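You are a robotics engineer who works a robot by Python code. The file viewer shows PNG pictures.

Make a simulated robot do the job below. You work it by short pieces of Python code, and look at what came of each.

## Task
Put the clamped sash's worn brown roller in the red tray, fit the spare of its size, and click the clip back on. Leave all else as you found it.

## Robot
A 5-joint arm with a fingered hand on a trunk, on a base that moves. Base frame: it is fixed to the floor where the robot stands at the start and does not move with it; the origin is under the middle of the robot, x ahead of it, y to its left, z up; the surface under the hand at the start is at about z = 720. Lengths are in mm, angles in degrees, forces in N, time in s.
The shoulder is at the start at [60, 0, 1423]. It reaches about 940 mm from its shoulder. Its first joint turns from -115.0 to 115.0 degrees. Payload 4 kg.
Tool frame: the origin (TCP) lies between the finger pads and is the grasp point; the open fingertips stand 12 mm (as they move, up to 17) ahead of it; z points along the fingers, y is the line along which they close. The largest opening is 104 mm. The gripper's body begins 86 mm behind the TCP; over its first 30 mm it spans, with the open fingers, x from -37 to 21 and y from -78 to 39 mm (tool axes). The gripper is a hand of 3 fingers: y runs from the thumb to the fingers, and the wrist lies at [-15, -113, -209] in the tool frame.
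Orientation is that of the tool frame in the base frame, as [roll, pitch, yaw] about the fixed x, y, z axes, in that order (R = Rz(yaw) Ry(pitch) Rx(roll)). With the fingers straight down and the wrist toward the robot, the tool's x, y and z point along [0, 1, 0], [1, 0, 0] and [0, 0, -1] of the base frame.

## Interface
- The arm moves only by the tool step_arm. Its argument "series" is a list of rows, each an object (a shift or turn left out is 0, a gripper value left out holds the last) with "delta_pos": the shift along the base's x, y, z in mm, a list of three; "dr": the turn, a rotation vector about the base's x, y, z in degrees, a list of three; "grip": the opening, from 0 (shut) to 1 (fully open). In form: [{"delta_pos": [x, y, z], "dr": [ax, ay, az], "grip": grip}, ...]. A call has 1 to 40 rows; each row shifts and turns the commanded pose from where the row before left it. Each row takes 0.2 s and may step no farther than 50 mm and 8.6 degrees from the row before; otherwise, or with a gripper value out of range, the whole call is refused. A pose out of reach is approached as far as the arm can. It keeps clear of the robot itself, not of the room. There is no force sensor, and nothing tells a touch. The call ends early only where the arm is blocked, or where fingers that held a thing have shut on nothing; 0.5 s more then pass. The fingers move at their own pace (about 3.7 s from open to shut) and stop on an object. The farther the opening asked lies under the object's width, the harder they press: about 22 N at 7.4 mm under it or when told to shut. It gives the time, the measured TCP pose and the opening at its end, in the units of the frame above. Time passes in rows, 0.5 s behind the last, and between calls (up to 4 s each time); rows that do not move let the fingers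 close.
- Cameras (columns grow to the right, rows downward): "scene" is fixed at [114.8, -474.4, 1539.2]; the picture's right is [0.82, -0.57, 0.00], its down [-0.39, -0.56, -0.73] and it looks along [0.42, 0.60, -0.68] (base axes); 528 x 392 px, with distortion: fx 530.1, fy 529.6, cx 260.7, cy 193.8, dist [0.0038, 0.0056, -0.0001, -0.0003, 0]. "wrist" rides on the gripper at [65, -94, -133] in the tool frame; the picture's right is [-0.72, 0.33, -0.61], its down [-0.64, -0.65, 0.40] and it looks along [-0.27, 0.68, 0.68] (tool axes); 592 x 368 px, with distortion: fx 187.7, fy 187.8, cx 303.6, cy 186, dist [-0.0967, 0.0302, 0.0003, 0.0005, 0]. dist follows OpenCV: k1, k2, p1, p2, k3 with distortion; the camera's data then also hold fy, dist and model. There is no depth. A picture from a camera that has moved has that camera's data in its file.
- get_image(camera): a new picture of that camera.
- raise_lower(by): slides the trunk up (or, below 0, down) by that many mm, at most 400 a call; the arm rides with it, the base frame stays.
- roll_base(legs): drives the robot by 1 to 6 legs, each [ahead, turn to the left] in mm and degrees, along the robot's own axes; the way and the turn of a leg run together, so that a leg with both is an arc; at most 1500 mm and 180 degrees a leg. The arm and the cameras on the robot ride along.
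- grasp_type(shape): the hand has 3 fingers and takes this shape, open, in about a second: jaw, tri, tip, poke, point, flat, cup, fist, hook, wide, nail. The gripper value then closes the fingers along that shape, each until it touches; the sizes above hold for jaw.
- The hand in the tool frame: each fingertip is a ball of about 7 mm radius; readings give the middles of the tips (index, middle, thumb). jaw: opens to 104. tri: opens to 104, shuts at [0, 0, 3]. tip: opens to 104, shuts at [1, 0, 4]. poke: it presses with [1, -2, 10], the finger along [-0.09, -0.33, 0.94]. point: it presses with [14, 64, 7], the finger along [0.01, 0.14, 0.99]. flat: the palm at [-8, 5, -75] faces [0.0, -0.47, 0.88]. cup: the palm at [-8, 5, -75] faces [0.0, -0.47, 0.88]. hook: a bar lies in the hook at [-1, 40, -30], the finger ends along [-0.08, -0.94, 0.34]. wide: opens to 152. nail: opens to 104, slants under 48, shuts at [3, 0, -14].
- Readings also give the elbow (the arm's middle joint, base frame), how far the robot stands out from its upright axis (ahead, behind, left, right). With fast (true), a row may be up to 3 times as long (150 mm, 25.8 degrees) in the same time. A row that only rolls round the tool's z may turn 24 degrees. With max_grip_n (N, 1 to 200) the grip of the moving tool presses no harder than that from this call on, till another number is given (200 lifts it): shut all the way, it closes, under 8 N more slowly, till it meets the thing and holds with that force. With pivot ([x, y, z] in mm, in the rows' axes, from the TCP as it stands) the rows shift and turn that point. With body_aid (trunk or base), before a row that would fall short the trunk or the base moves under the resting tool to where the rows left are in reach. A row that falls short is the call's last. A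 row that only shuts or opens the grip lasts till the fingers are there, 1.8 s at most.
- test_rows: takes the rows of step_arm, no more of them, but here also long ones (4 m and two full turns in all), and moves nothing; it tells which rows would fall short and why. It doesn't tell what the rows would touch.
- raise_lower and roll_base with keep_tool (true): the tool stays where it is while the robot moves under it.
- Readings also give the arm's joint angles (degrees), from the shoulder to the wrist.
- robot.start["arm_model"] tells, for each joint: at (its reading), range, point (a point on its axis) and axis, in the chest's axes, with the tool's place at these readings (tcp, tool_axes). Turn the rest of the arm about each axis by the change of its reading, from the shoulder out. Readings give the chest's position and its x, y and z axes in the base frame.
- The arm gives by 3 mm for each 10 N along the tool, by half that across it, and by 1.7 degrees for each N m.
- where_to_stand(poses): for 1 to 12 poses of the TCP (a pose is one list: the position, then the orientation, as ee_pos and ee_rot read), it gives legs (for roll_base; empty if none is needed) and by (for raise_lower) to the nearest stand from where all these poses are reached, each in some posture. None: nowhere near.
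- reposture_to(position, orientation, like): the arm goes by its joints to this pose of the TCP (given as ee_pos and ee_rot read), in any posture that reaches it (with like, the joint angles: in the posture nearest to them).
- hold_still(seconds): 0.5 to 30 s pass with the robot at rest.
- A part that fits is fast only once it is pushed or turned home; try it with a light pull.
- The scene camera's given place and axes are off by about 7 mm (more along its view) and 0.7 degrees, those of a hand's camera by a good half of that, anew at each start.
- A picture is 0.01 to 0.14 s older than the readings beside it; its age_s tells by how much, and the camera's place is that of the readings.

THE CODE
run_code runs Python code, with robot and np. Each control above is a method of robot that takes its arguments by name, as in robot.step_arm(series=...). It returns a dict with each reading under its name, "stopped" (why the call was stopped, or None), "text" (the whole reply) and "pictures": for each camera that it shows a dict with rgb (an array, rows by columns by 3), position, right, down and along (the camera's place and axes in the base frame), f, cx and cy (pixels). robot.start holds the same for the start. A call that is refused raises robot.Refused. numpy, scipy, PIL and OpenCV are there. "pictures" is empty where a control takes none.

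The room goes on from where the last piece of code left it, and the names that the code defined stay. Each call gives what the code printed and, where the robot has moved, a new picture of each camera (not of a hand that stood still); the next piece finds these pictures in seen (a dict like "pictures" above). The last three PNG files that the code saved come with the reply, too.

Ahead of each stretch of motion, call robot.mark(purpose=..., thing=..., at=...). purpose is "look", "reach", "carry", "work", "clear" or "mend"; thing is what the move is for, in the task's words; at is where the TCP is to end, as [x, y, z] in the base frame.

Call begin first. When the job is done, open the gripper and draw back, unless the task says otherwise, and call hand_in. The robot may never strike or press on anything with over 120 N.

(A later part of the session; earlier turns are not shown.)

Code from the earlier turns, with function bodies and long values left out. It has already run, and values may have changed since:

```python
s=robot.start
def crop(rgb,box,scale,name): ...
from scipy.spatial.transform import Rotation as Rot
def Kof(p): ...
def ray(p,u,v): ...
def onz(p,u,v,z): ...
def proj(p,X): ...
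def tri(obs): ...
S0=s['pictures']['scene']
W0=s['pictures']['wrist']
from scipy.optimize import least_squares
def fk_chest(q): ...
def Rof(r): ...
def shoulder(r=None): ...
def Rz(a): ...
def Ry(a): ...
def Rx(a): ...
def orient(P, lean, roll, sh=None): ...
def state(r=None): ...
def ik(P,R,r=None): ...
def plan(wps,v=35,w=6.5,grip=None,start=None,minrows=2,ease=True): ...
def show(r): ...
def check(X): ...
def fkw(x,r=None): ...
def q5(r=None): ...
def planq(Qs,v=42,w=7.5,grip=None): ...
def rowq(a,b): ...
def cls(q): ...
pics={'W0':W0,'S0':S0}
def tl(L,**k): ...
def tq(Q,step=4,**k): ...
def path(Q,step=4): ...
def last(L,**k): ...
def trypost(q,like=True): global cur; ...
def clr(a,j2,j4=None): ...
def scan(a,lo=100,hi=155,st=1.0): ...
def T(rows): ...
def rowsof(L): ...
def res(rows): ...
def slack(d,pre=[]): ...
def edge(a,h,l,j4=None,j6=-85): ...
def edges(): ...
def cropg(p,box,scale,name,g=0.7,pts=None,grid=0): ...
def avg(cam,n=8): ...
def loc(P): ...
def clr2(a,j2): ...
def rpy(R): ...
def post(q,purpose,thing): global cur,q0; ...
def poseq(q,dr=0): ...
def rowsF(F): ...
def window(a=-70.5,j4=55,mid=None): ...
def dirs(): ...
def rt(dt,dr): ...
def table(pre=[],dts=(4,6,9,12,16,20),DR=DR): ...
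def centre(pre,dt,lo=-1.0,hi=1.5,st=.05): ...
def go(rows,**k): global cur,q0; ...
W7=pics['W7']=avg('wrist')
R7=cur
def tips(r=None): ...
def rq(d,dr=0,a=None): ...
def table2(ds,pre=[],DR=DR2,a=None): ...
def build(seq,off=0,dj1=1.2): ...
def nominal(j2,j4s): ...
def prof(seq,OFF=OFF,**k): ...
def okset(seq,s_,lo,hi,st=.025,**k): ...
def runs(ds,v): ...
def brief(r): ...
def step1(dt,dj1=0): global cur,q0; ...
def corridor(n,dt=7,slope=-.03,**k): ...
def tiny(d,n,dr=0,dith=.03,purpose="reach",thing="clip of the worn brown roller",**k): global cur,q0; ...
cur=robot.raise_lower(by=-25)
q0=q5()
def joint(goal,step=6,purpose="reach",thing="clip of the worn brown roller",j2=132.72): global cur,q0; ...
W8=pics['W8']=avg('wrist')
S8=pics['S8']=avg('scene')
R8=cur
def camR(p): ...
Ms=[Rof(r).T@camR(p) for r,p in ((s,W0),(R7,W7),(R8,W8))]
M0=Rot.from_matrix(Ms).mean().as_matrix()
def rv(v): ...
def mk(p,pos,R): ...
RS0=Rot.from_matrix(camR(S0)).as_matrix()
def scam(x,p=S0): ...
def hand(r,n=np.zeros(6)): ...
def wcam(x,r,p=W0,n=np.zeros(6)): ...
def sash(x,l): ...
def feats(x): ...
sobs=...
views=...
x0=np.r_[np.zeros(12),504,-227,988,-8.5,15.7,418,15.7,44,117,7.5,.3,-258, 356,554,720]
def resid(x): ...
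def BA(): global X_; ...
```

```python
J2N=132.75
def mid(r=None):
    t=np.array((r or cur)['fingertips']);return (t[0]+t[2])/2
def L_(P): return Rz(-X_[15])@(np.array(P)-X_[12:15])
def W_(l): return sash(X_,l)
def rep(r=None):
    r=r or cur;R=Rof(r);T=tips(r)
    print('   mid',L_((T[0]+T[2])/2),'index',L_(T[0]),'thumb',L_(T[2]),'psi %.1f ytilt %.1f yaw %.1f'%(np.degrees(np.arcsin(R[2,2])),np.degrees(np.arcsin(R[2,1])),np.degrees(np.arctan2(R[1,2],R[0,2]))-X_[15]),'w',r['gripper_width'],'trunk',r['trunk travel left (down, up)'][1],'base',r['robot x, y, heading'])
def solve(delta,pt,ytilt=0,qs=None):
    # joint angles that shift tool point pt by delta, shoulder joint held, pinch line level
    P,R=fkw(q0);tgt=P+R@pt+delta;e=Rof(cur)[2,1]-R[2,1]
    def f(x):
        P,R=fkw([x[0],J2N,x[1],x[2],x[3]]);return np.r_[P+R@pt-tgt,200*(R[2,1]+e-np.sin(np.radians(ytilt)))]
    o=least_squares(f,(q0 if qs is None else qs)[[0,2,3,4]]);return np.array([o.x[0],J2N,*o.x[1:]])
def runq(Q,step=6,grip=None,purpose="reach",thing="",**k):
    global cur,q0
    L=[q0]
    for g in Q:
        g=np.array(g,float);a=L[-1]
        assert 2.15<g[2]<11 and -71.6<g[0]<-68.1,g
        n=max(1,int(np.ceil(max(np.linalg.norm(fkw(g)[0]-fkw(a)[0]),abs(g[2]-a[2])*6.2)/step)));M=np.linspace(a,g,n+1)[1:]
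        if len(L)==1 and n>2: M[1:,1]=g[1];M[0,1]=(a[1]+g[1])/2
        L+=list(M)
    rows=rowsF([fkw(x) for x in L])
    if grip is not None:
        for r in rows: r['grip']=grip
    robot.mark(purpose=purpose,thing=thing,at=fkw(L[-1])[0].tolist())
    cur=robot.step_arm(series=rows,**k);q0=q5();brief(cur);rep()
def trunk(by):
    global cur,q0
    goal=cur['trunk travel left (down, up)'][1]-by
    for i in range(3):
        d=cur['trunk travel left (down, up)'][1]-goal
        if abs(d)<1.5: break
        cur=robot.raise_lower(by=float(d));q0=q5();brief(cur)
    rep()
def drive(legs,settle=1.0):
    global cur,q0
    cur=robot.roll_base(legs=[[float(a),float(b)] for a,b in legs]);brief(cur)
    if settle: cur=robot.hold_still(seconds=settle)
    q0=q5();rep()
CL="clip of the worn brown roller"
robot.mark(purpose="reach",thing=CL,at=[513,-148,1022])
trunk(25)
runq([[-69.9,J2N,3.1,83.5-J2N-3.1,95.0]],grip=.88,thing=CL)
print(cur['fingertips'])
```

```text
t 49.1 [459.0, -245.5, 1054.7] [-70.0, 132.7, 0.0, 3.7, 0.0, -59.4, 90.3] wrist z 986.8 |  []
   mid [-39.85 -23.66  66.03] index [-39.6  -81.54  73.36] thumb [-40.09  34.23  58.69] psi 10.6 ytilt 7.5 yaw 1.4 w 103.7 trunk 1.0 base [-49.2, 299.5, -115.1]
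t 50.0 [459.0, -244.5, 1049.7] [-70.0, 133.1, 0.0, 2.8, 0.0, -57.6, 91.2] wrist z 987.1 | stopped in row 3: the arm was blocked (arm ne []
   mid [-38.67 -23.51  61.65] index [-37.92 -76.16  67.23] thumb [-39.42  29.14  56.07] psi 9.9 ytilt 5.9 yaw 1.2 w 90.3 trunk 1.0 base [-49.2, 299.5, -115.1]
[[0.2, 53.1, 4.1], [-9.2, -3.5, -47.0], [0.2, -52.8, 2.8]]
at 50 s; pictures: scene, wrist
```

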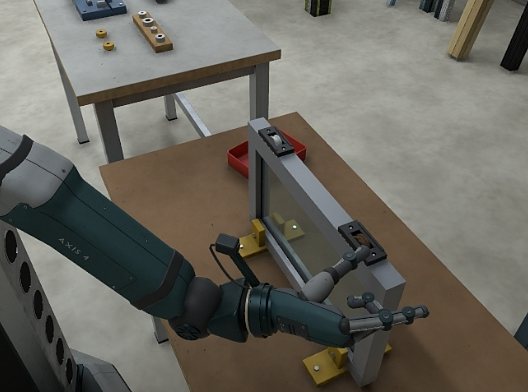

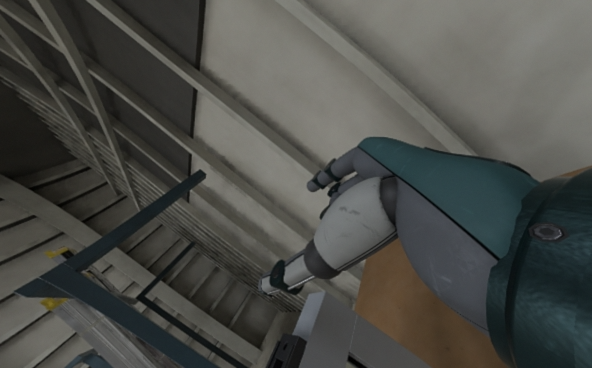

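```python
def runq(Q,step=6,grip=None,purpose="reach",thing="",dr=.15,**k):
    global cur,q0
    L=[q0]
    for g in Q:
        g=np.array(g,float);a=L[-1]
        assert 2.15<g[2]<11 and -71.6<g[0]<-68.1,g
        n=max(1,int(np.ceil(max(np.linalg.norm(fkw(g)[0]-fkw(a)[0]),abs(g[2]-a[2])*6.2)/step)));M=np.linspace(a,g,n+1)[1:]
        if len(L)==1:
            e=g[1]-M[:,1];M[:,1]+=e;M[:,2]-=1.96*e;M[:,3]+=.96*e
        L+=list(M)
    rows=rowsF([fkw(L[0])]+[poseq(x,dr) for x in L[1:]])
    if grip is not None:
        for r in rows: r['grip']=grip
    robot.mark(purpose=purpose,thing=thing,at=fkw(L[-1])[0].tolist())
    cur=robot.step_arm(series=rows,**k);q0=q5();brief(cur);rep()
runq([[-69.9,J2N,3.3,84.5-J2N-3.3,94.1]],thing=CL)
```

```text
t 51.5 [461.7, -250.3, 1028.1] [-69.9, 132.5, 0.0, 3.8, 0.0, -51.7, 94.1] wrist z 988.3 |  []
   mid [-35.07 -28.87  39.85] index [-33.74 -81.81  39.95] thumb [-36.4   24.06  39.75] psi 6.8 ytilt 0.0 yaw 0.7 w 90.3 trunk 1.0 base [-49.2, 299.5, -115.1]
at 51 s; pictures: scene, wrist
```

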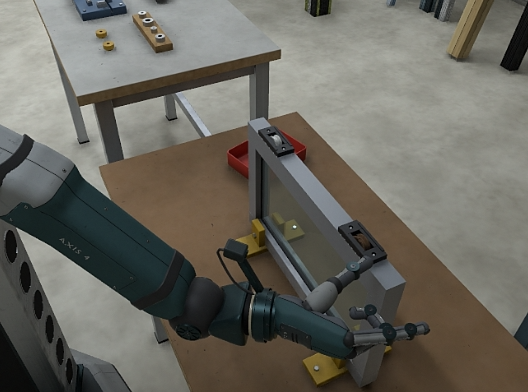

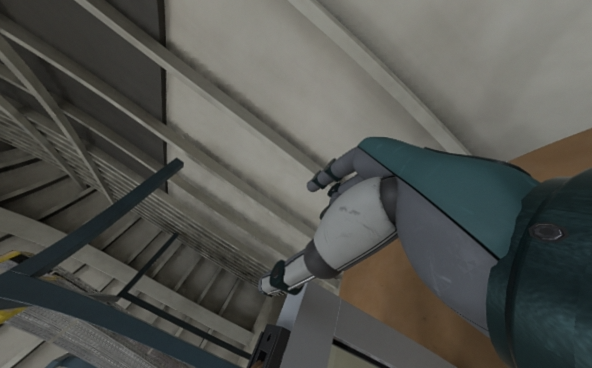

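```python
def basepose(r=None):
    r=r or cur;c=r['chest position'];a=r['chest axes'][0];b=r['robot x, y, heading']
    return np.array([b[0],b[1],np.degrees(np.arctan2(a[1],a[0]))])
def after(b,legs):
    x,y,h=b
    for d,t in legs:
        ch=d*np.sinc(np.radians(t)/2/np.pi);a=np.radians(h+t/2);x+=ch*np.cos(a);y+=ch*np.sin(a);h+=t
    return np.array([x,y,h])
def moved(P,b0,b1): return np.r_[b1[:2],0]+Rz(b1[2]-b0[2])@(np.array(P)-np.r_[b0[:2],0])
def predict(q,pt):
    P,R=fkw(q);P0,R0=fkw(q0);return np.array(cur['ee_pos'])+Rof(cur)@pt+(P+R@pt)-(P0+R0@pt)
QN=np.array([-69.9,J2N,3.5,92.2-J2N-3.5,88.4])
def oneleg(P,T):
    b=basepose();return least_squares(lambda x:(moved(P,b,after(b,[x]))-T)[:2],[0,0]).x
P=predict(QN,mid());print(L_(P));leg=oneleg(P,W_((0,79.8,7.5)));print(leg)
robot.mark(purpose="reach",thing=CL,at=W_((-5,81,40)).tolist())
drive([leg])
```

```text
[-32.35 -28.89   3.96]
[-112.35    0.09]
t 52.8 [507.5, -151.7, 1026.1] [-69.8, 132.8, 0.0, 3.2, 0.0, -51.4, 94.1] wrist z 986.8 |  []
   mid [-4.15 76.83 39.25] index [-2.91 23.89 39.37] thumb [ -5.38 129.77  39.13] psi 6.7 ytilt 0.0 yaw 0.6 w 90.3 trunk 1.0 base [-1.6, 399.3, -115.1]
at 54 s; pictures: scene, wrist
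```

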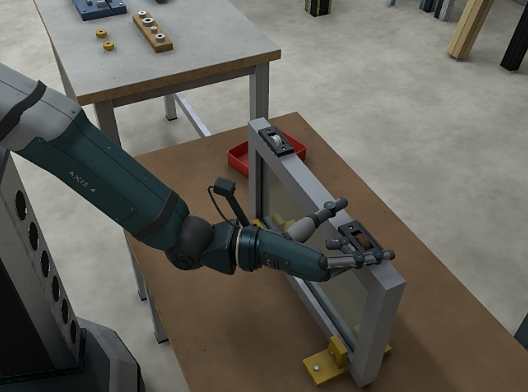

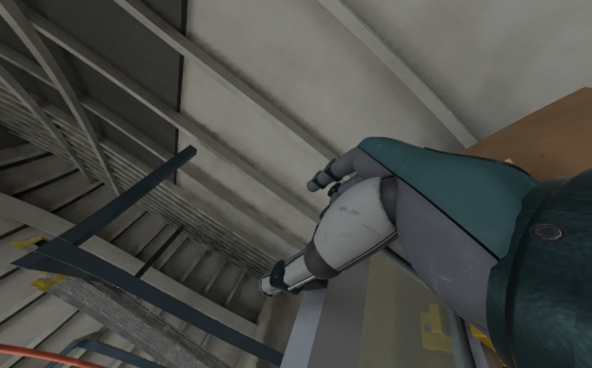

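```python
def midL(r=None):
    T=tips(r);return L_((T[0]+T[2])/2)
def to(ls,**k):
    m=W_(midL());Q=[solve(W_(l)-m,mid()) for l in ls];print('   goal q',Q[-1]);runq(Q,**k)
def look(box=(310,190,430,300),sc=9,name='a.png',extra=[],g=.55,marks=True):
    global SN
    SN=avg('scene');S=scam(X_,SN);cropg(S,box,sc,name,g,pts=([[t] for t in tips()[::2]] if marks else [])+extra,grid=10);return S
to([(0,79.8,13)],grip=.79,thing=CL)
print(cur['fingertips']);S9=look();R9=cur;W9=avg('wrist');cropg(wcam(X_,cur,W9),(220,150,370,330),6,'b.png',.55,grid=10,pts=[[W_(feats(X_)[k]) for k in 'ABCDA']]+[[t] for t in tips()])
```

```text
goal q [-70.09 132.75   3.43 -46.19  90.  ]
t 55.2 [512.5, -147.8, 1001.4] [-70.2, 133.1, 0.0, 2.8, 0.0, -45.8, 89.8] wrist z 987.1 |  []
   mid [-0.39 81.22 12.62] index [ 0.68 32.98 12.69] thumb [ -1.46 129.46  12.55] psi -0.3 ytilt 0.2 yaw 0.7 w 82.8 trunk 1.0 base [-1.6, 399.3, -115.1]
[[0.0, 47.4, 4.1], [-9.2, -3.5, -47.0], [0.2, -49.1, 3.2]]
at 55 s; pictures: scene, wrist, a.png, b.png
```

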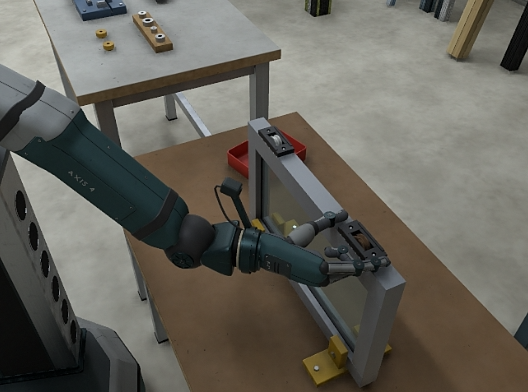

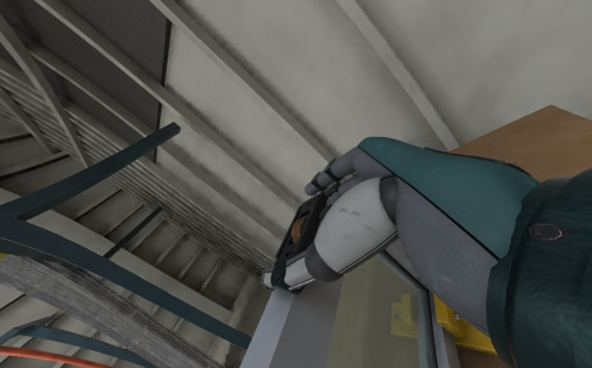

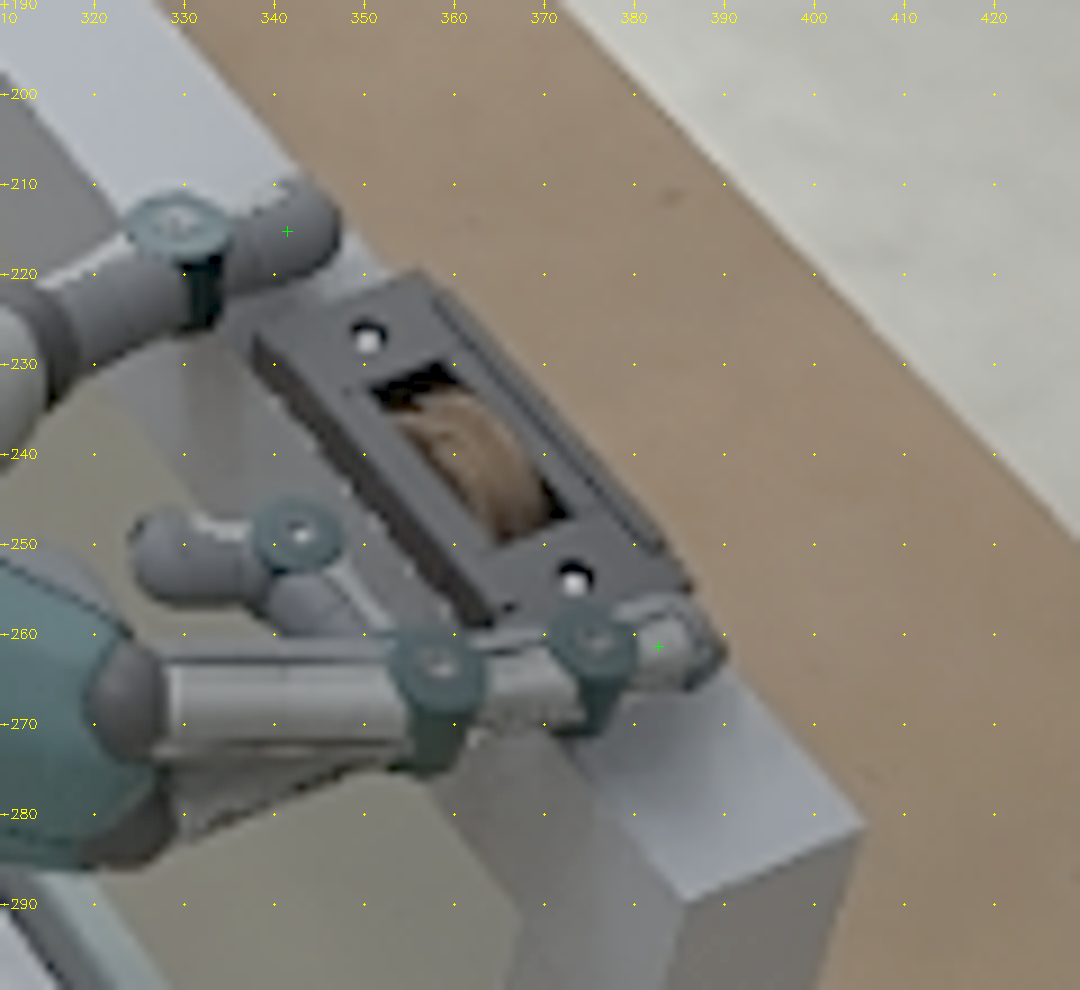

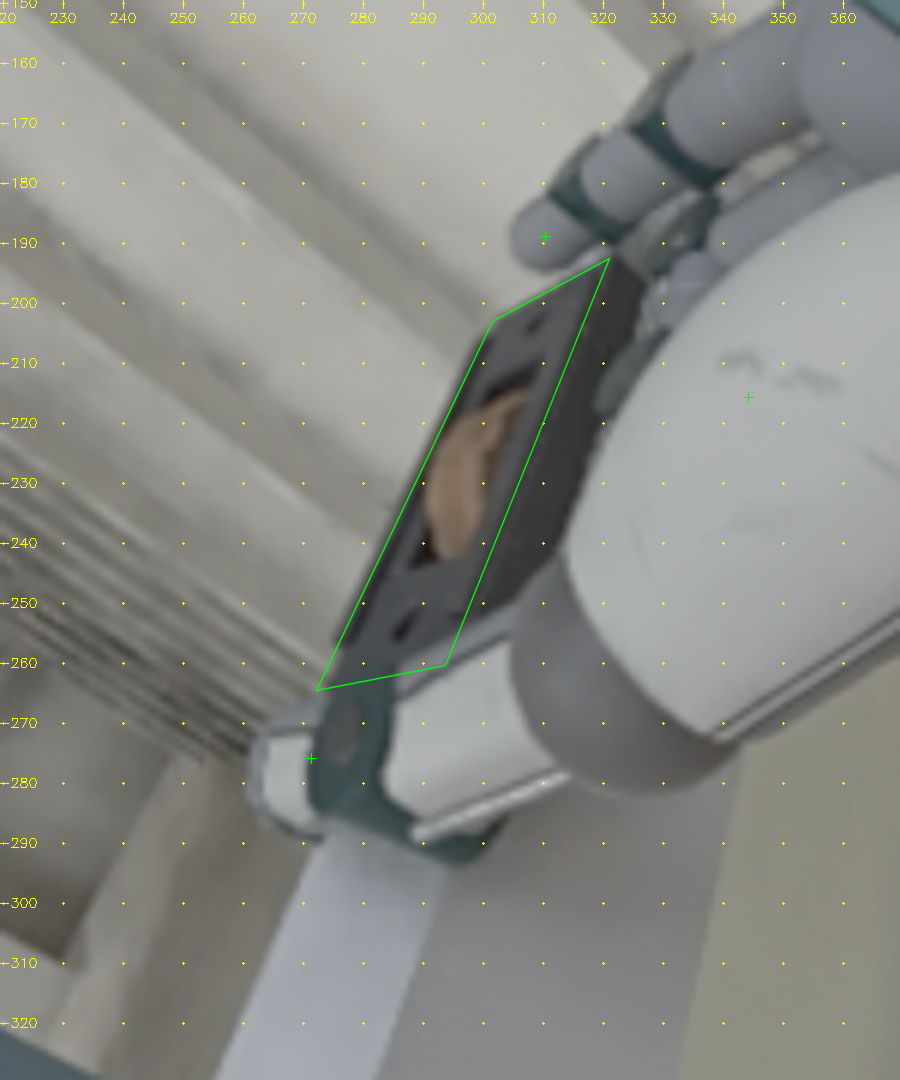

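```python
to([(0,79.8,6.8)],thing=CL)
def gripto(w,n=1,**k):
    global cur,q0
    for i in range(3):
        cur=robot.step_arm(series=[dict(grip=float(np.clip(w/104,0,1)))]*n,**k);q0=q5();brief(cur)
        if not cur['stopped']: break
    rep();print(cur['fingertips'])
```

```text
goal q [-70.11 132.75   3.34 -44.6   89.02]
t 55.7 [513.9, -148.4, 998.4] [-70.1, 132.5, 0.0, 3.9, 0.0, -45.4, 89.6] wrist z 988.1 |  []
   mid [ 1.09 80.83  9.58] index [ 2.07 32.59  9.2 ] thumb [  0.11 129.08   9.95] psi -1.2 ytilt -0.3 yaw 0.6 w 82.8 trunk 1.0 base [-1.6, 399.3, -115.1]
at 56 s; pictures: scene, wrist
```

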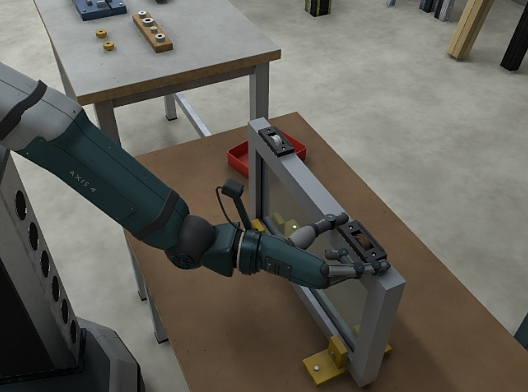

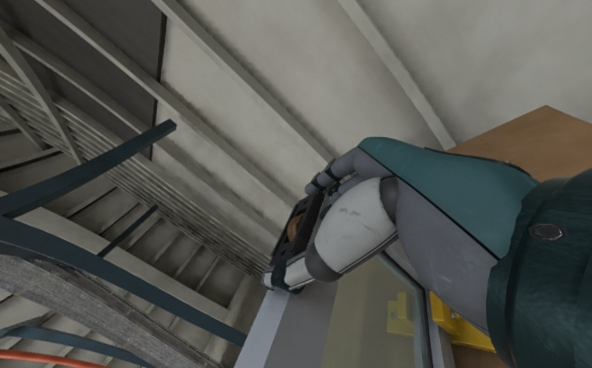

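```python
robot.mark(purpose="reach",thing=CL,at=W_((-3,80,7)).tolist())
trunk(-3);print(cur['fingertips'],cur['chest position'])
def wlook(box=(240,150,350,310),sc=7,name='b.png',extra=[],g=.55,marks=True):
    global WN
    WN=avg('wrist');Wc=wcam(X_,cur,WN);cropg(Wc,box,sc,name,g,grid=10,pts=([[t] for t in tips()[::2]] if marks else [])+extra);return Wc
look();wlook()
```

```text
t 56.5 [513.1, -149.7, 995.3] [-70.1, 132.5, 0.0, 3.8, 0.0, -45.3, 89.6] wrist z 985.0 |  []
   mid [ 0.82 79.03  7.27] index [ 2.   30.49  6.79] thumb [ -0.37 127.56   7.74] psi -1.2 ytilt -0.3 yaw 0.6 w 79.8 trunk 4.0 base [-1.6, 399.3, -115.1]
[[0.7, 48.1, 4.6], [-9.2, -3.5, -47.0], [1.1, -49.0, 3.3]] [-2.4, 399.6, 1472.5]
at 56 s; pictures: scene, wrist, a.png, b.png
```

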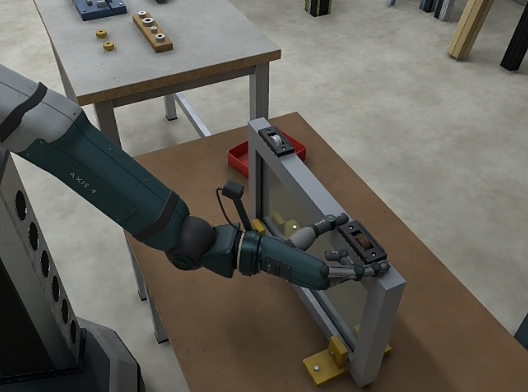

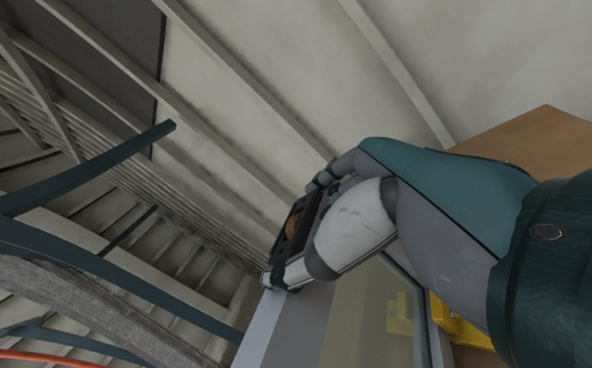

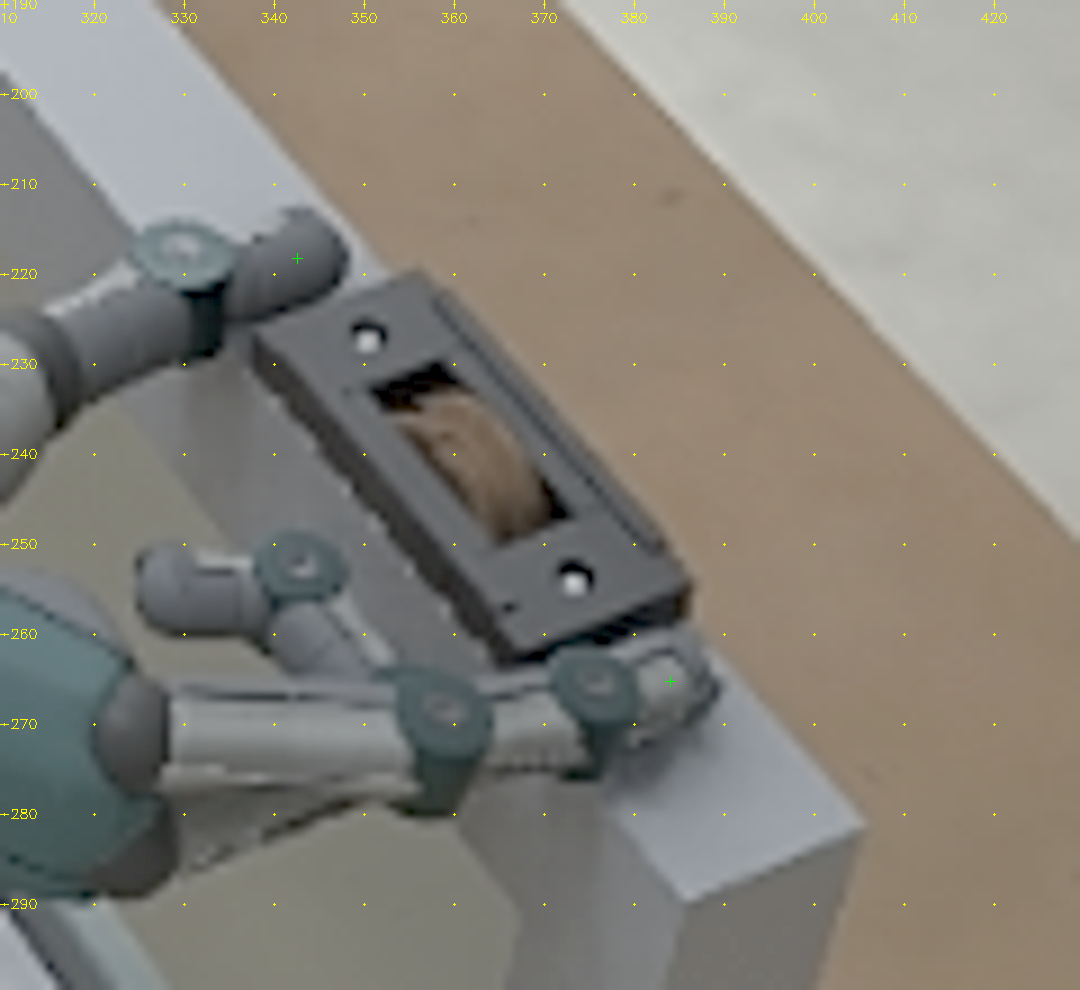

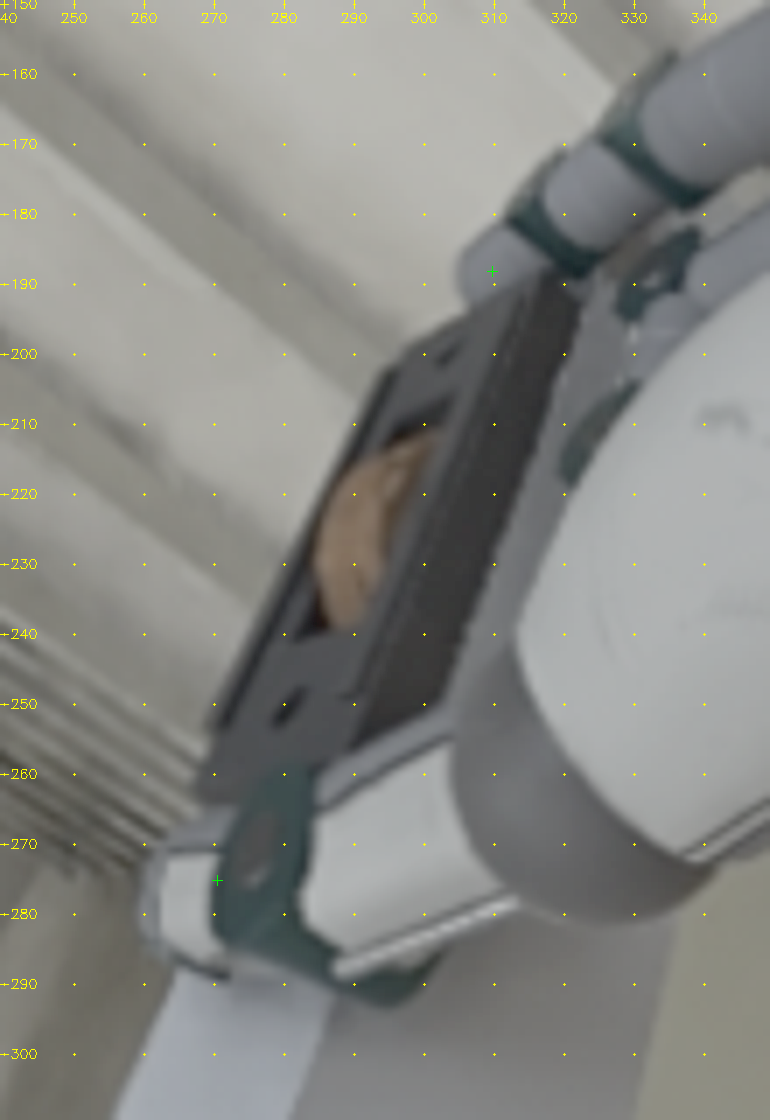

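```python
robot.mark(purpose="reach",thing=CL,at=cur['ee_pos'])
gripto(62,n=2);GRASP=cur
look();wlook();SG=SN;WG=WN
```

```text
t 58.0 [512.8, -150.2, 995.0] [-70.1, 131.9, 0.0, 5.0, 0.0, -45.8, 89.6] wrist z 984.7 |  []
   mid [ 0.56 79.43  7.87] index [ 1.62 37.74  7.53] thumb [ -0.5  121.12   8.21] psi -1.2 ytilt -0.3 yaw 0.6 w 67.7 trunk 4.0 base [-1.6, 399.3, -115.1]
[[1.7, 40.3, 4.5], [-8.7, -4.7, -54.1], [1.9, -43.1, 3.3]]
at 58 s; pictures: scene, wrist, a.png, b.png
```

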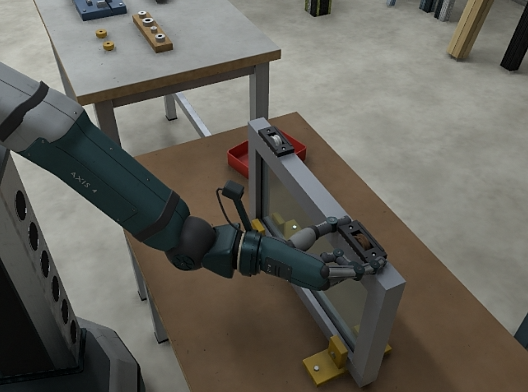

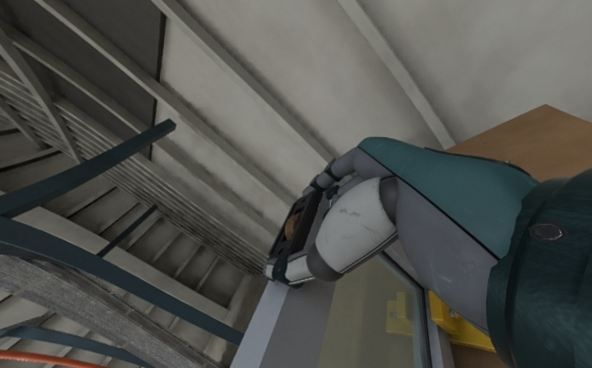

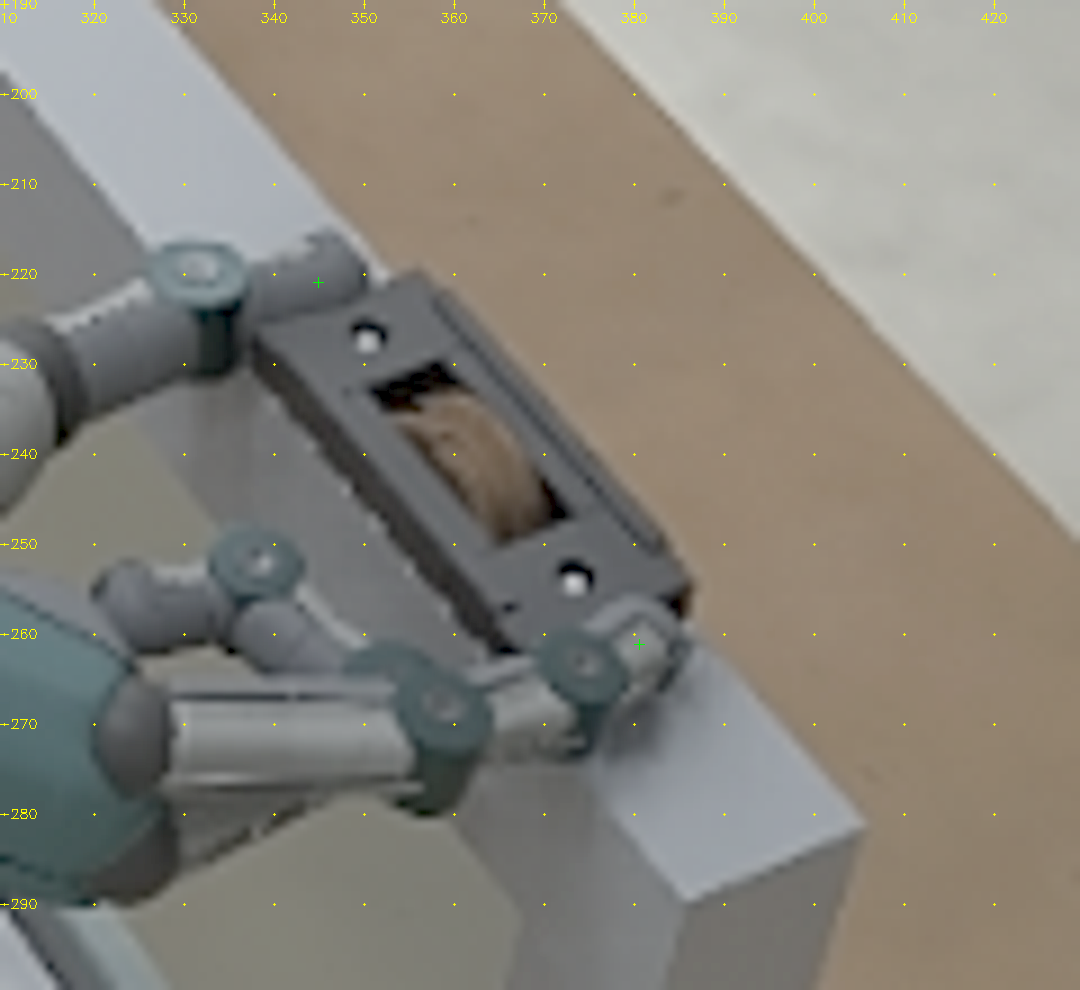

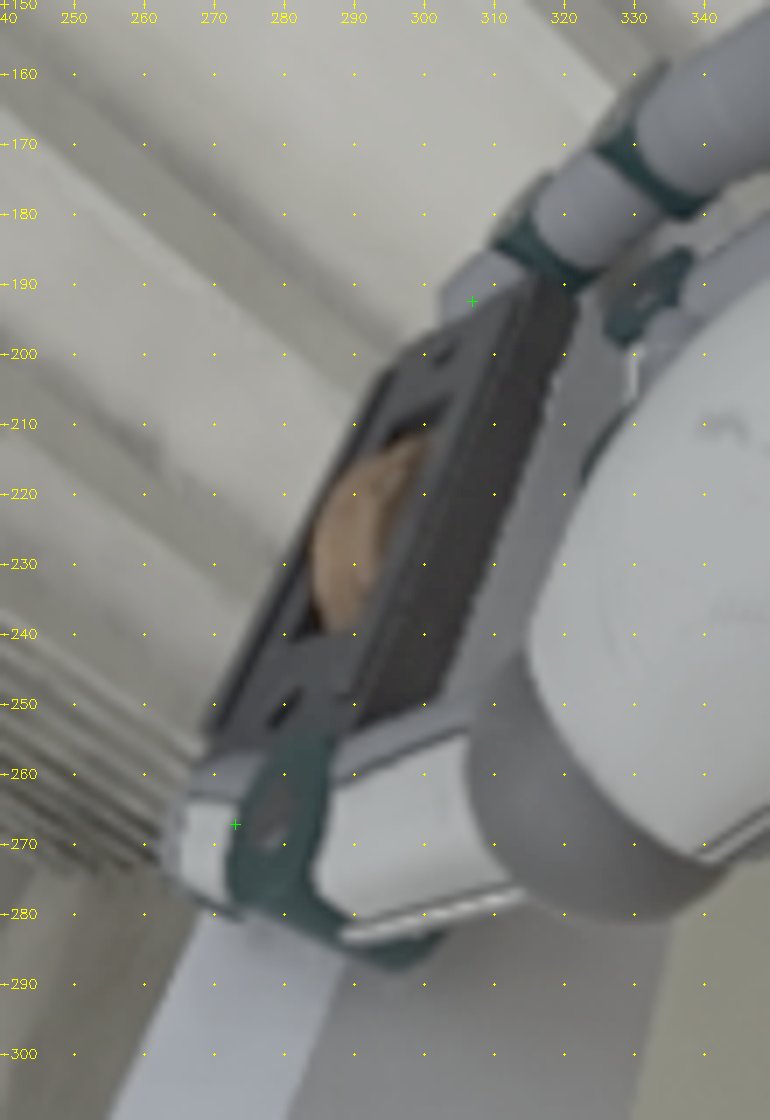

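```python
def mkrows(Q,step=6,dr=.15):
    L=[q0]
    for g in Q:
        g=np.array(g,float);a=L[-1]
        n=max(1,int(np.ceil(max(np.linalg.norm(fkw(g)[0]-fkw(a)[0]),abs(g[2]-a[2])*6.2)/step)));M=np.linspace(a,g,n+1)[1:]
        if len(L)==1:
            e=g[1]-M[:,1];M[:,1]+=e;M[:,2]-=1.96*e;M[:,3]+=.96*e
        L+=list(M)
    return rowsF([fkw(L[0])]+[poseq(x,dr) for x in L[1:]])
def drscan(Q,step=6):
    ds=np.arange(-1,1.8,.07);v=np.array([0 if res(mkrows(Q,step,d))=='OK' else 1 for d in ds]);return runs(ds,v)
Q=[solve(np.array([0,0,h]),mid()) for h in (10,22)];print(Q)
print(drscan(Q),window(a=q0[0]))
print(robot.test_rows(series=[{}])['text'],tips())
```

```text
[array([-70.12, 132.75,   3.07, -46.55,  90.59]), array([-70.16, 132.75,   2.8 , -48.58,  92.32])]
[(2, -0.16, -0.09), (1, 0.05, 0.05), (11, 0.19, 0.89)] [132.46, 133.19]
every row is in reach
fingertips at the last pose, as now bent (base frame): [[512.0, -190.0, 995.0], [461.0, -138.0, 987.0], [523.0, -107.0, 996.0]] [array([ 511.54, -190.74,  996.39]), array([ 459.77, -137.76,  987.42]), array([ 522.25, -108.03,  997.07])]
at 58 s; pictures: scene, wrist
```

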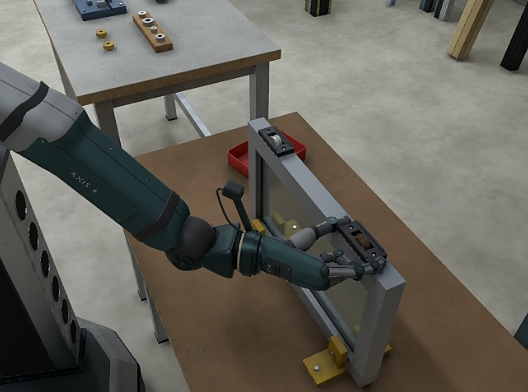

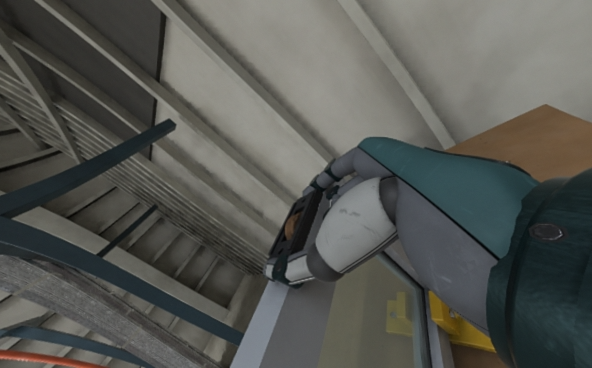

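```python
runq(Q,step=4,dr=.38,purpose="work",thing=CL);print(cur['fingertips'])
look();wlook();
```

```text
t 58.6 [514.2, -149.8, 995.5] [-70.0, 132.3, 0.0, 4.3, 0.0, -45.4, 89.6] wrist z 985.3 | stopped in row 1: the arm was blocked; the co []
   mid [ 1.56 80.24  7.74] index [ 3.01 38.36  7.94] thumb [  0.11 122.13   7.54] psi -1.1 ytilt -0.5 yaw 0.7 w 67.1 trunk 4.0 base [-1.6, 399.3, -115.1]
[[1.7, 40.3, 4.5], [-8.8, -3.3, -58.7], [0.6, -43.5, 2.7]]
at 59 s; pictures: scene, wrist, a.png, b.png
```

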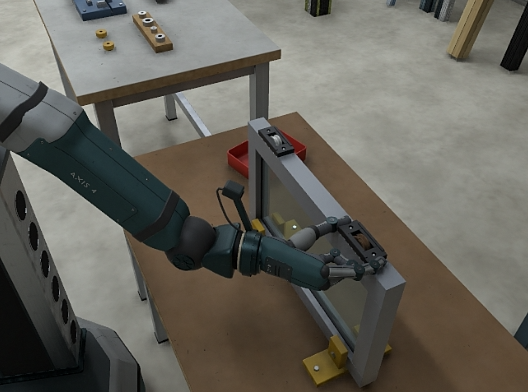

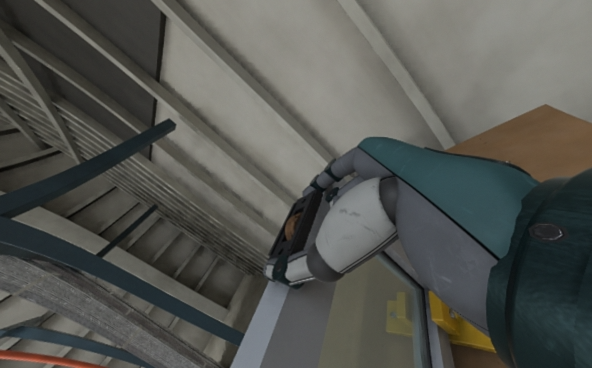

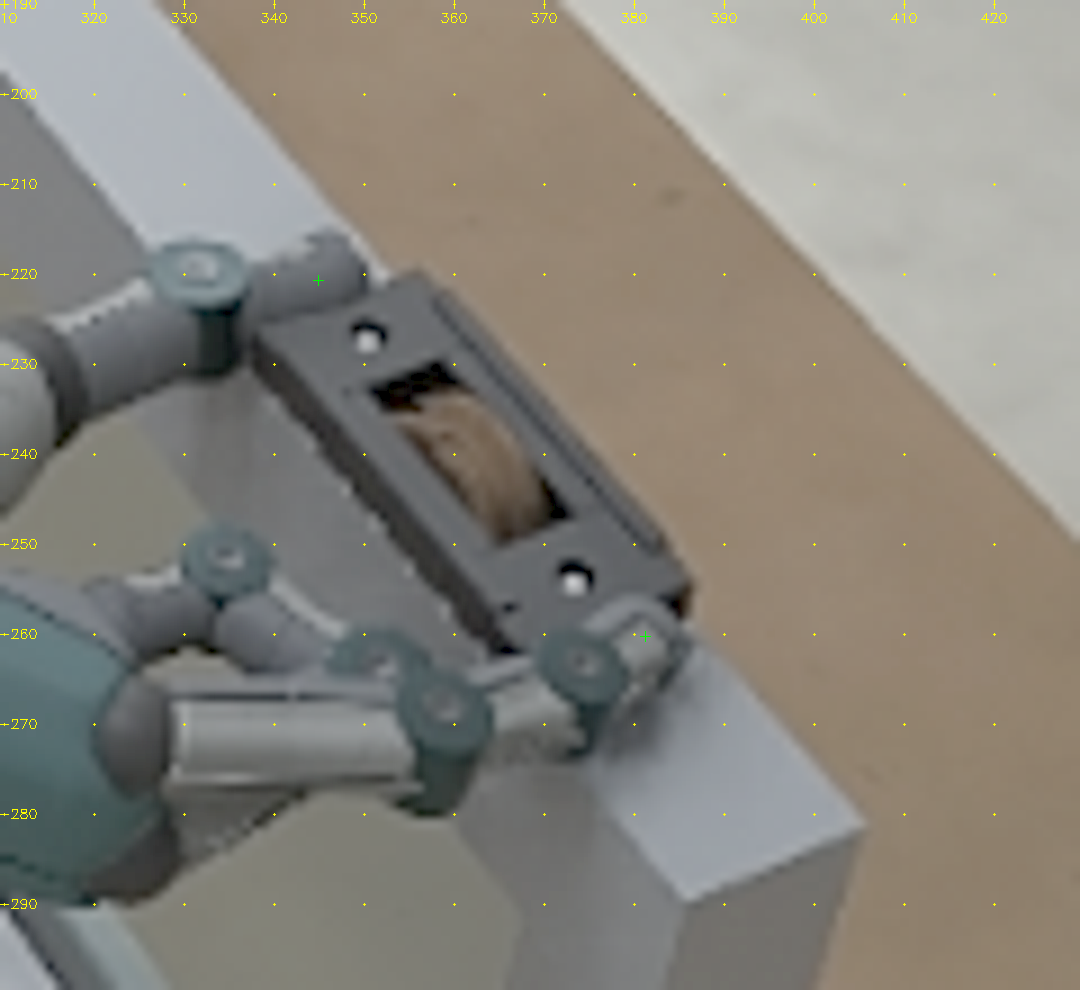

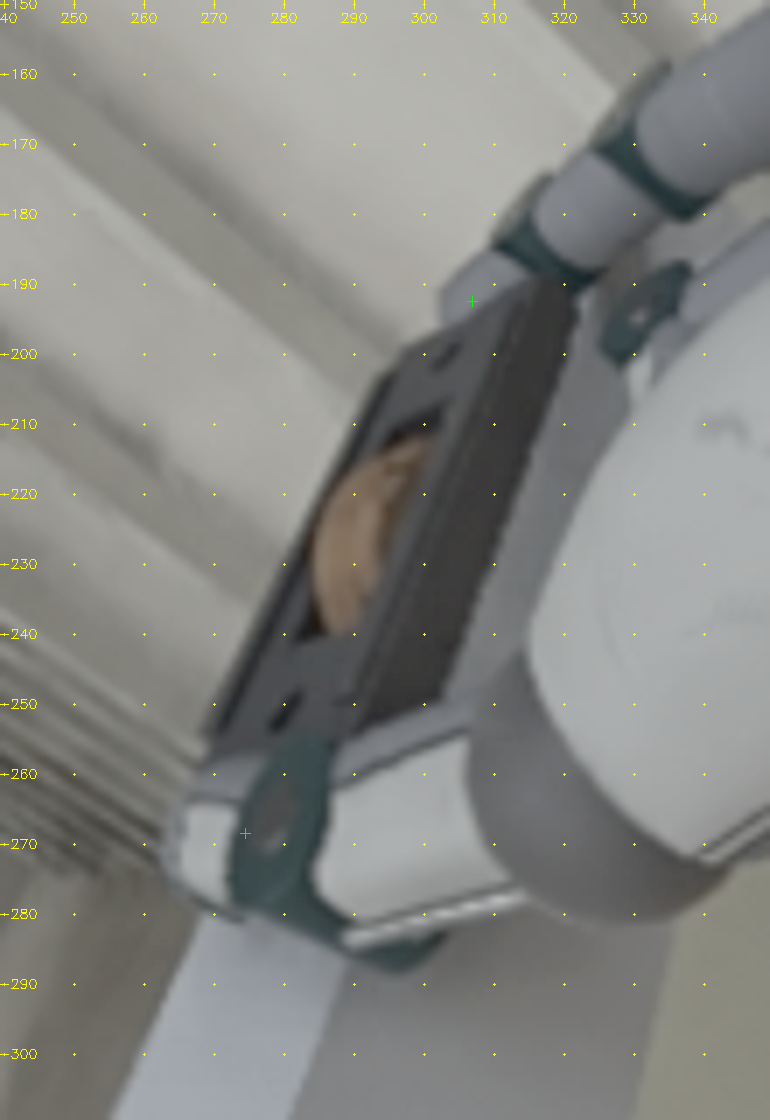

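```python
print(cur['text'])
Q=[solve(np.array([0,0,h]),mid()) for h in (10,22)];print(Q)
print(drscan(Q),window(a=q0[0]))
```

```text
time: 58.6
ee_pos: [514.2, -149.8, 995.5]
ee_rot: [-157.7, -88.8, -30.4]
gripper_width: 67.1
shape: tip
fingertips: [[1.7, 40.3, 4.5], [-8.8, -3.3, -58.7], [0.6, -43.5, 2.7]]
joint angles: [-70.0, 132.3, 0.0, 4.3, 0.0, -45.4, 89.6]
elbow: [132.6, 185.4, 1215.9]
joints allow a turn about the tool's z of: [0.0, 0.0]
trunk travel left (down, up): [-986.0, 4.0]
robot x, y, heading: [-1.6, 399.3, -115.1]
stands out: [343.0, 286.0, 727.0, 326.0]
chest position: [-2.5, 399.8, 1472.5]
chest axes: [[-0.4268, -0.9043, 0.0002], [0.9043, -0.4268, 0.0001], [0.0, 0.0002, 1.0]]
stopped in row 1: the arm was blocked; the commanded pose is now the measured one
[array([-70.02, 132.75,   3.21, -46.73,  90.51]), array([-70.06, 132.75,   2.94, -48.77,  92.25])]
[(10, -0.09, 0.54)] [131.86, 132.68]
at 59 s; pictures: scene, wrist
```

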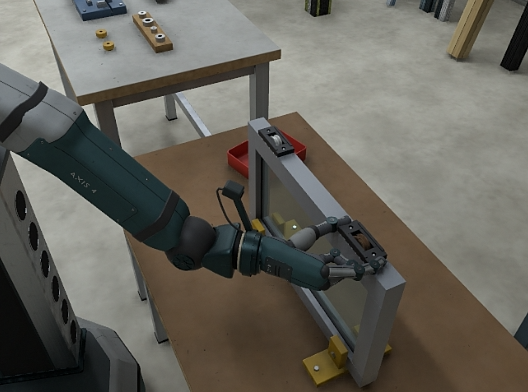

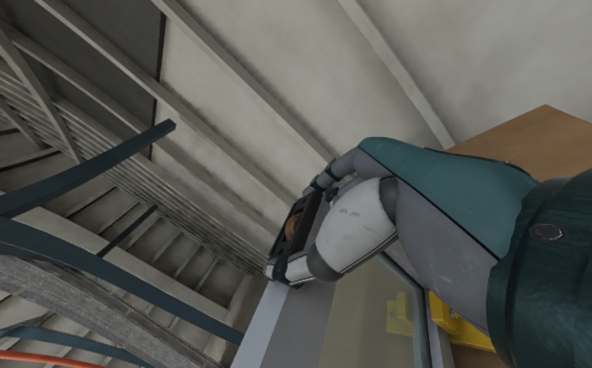

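```python
runq(Q,step=4,dr=.15,purpose="work",thing=CL);print(cur['stopped'],cur['fingertips'])
look();wlook();
```

```text
t 59.4 [514.1, -150.0, 995.9] [-70.0, 132.0, 0.0, 4.9, 0.0, -45.9, 89.7] wrist z 984.7 | stopped in row 2: the arm was blocked; the co []
   mid [ 1.28 80.03  7.24] index [ 2.44 38.14  6.75] thumb [  0.12 121.92   7.73] psi -1.0 ytilt -0.2 yaw 0.6 w 66.7 trunk 4.0 base [-1.6, 399.3, -115.1]
stopped in row 2: the arm was blocked; the commanded pose is now the measured one [[-0.1, 40.3, 4.1], [-8.8, -3.3, -58.7], [0.6, -43.5, 2.7]]
at 59 s; pictures: scene, wrist, a.png, b.png
```

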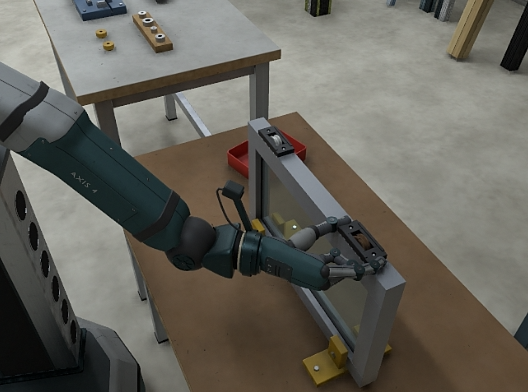

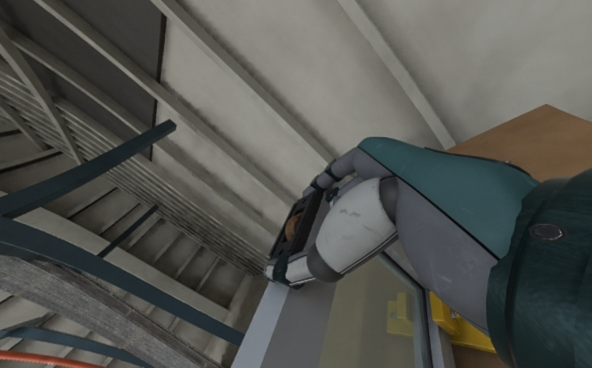

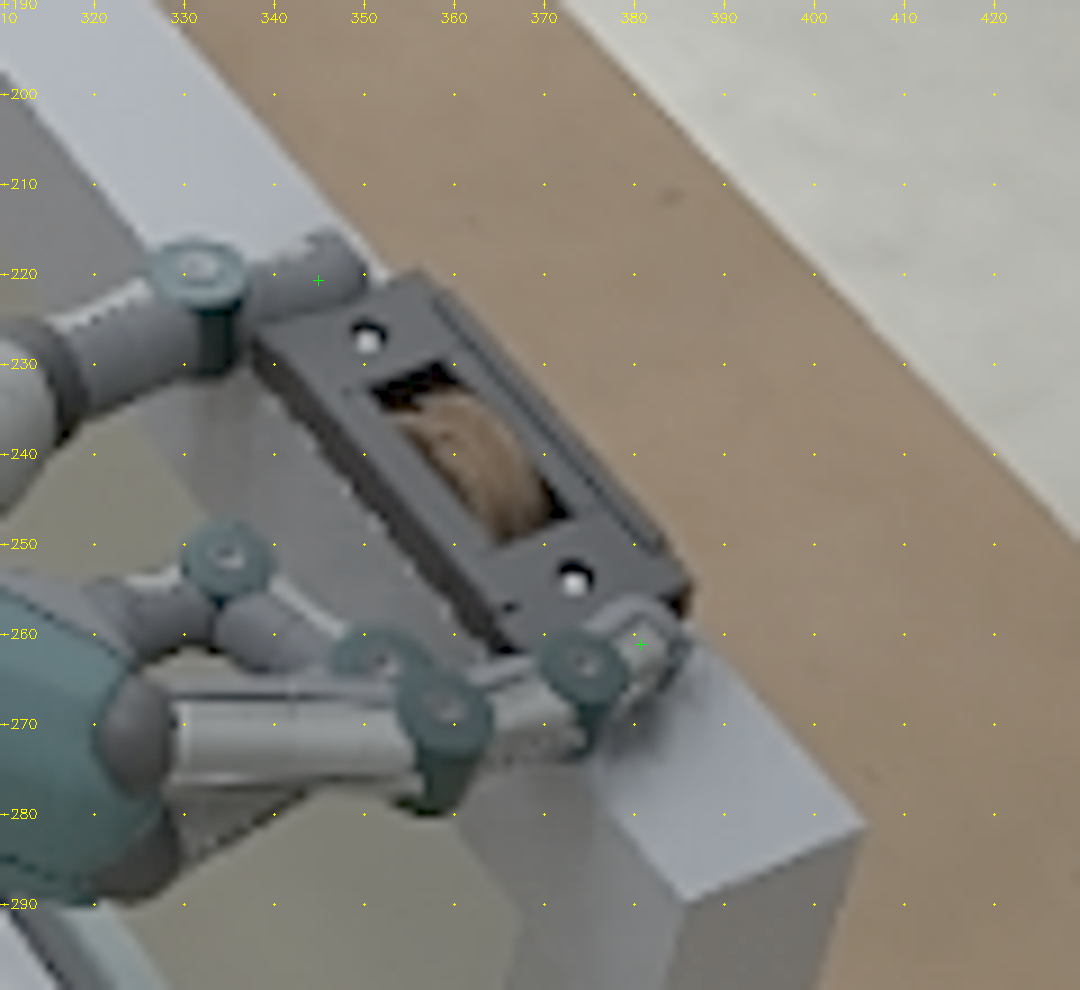

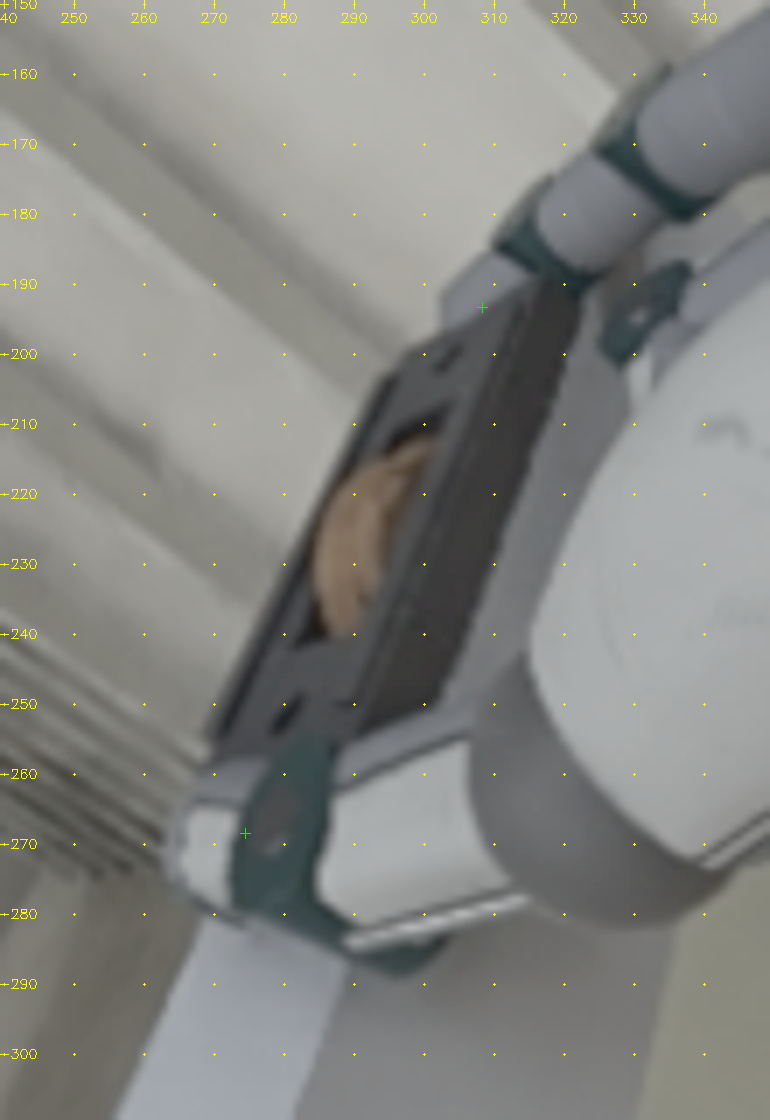

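```python
u,t=dirs()
robot.mark(purpose="work",thing=CL,at=cur['ee_pos'])
cur=robot.step_arm(series=[dict(delta_pos=(-u*.16).tolist())]*4);q0=q5();print(cur['text'])
Q=[solve(np.array([0,0,h]),mid()) for h in (10,22)]
print(drscan(Q),window(a=q0[0]))
```

```text
time: 60.3
ee_pos: [514.1, -150.0, 996.0]
ee_rot: [-170.0, -89.0, -18.2]
gripper_width: 67.3
shape: tip
fingertips: [[-0.1, 40.3, 4.1], [-8.8, -3.3, -58.7], [0.6, -43.5, 2.7]]
joint angles: [-70.0, 131.9, 0.0, 4.9, 0.0, -45.9, 89.6]
elbow: [132.9, 184.7, 1218.7]
joints allow a turn about the tool's z of: [0.0, 0.0]
trunk travel left (down, up): [-986.0, 4.0]
robot x, y, heading: [-1.6, 399.3, -115.1]
stands out: [343.0, 286.0, 727.0, 326.0]
chest position: [-2.3, 399.8, 1472.5]
chest axes: [[-0.4269, -0.9043, 0.0002], [0.9043, -0.4269, -0.0001], [0.0001, 0.0001, 1.0]]
[] None
at 60 s; pictures: scene, wrist
```

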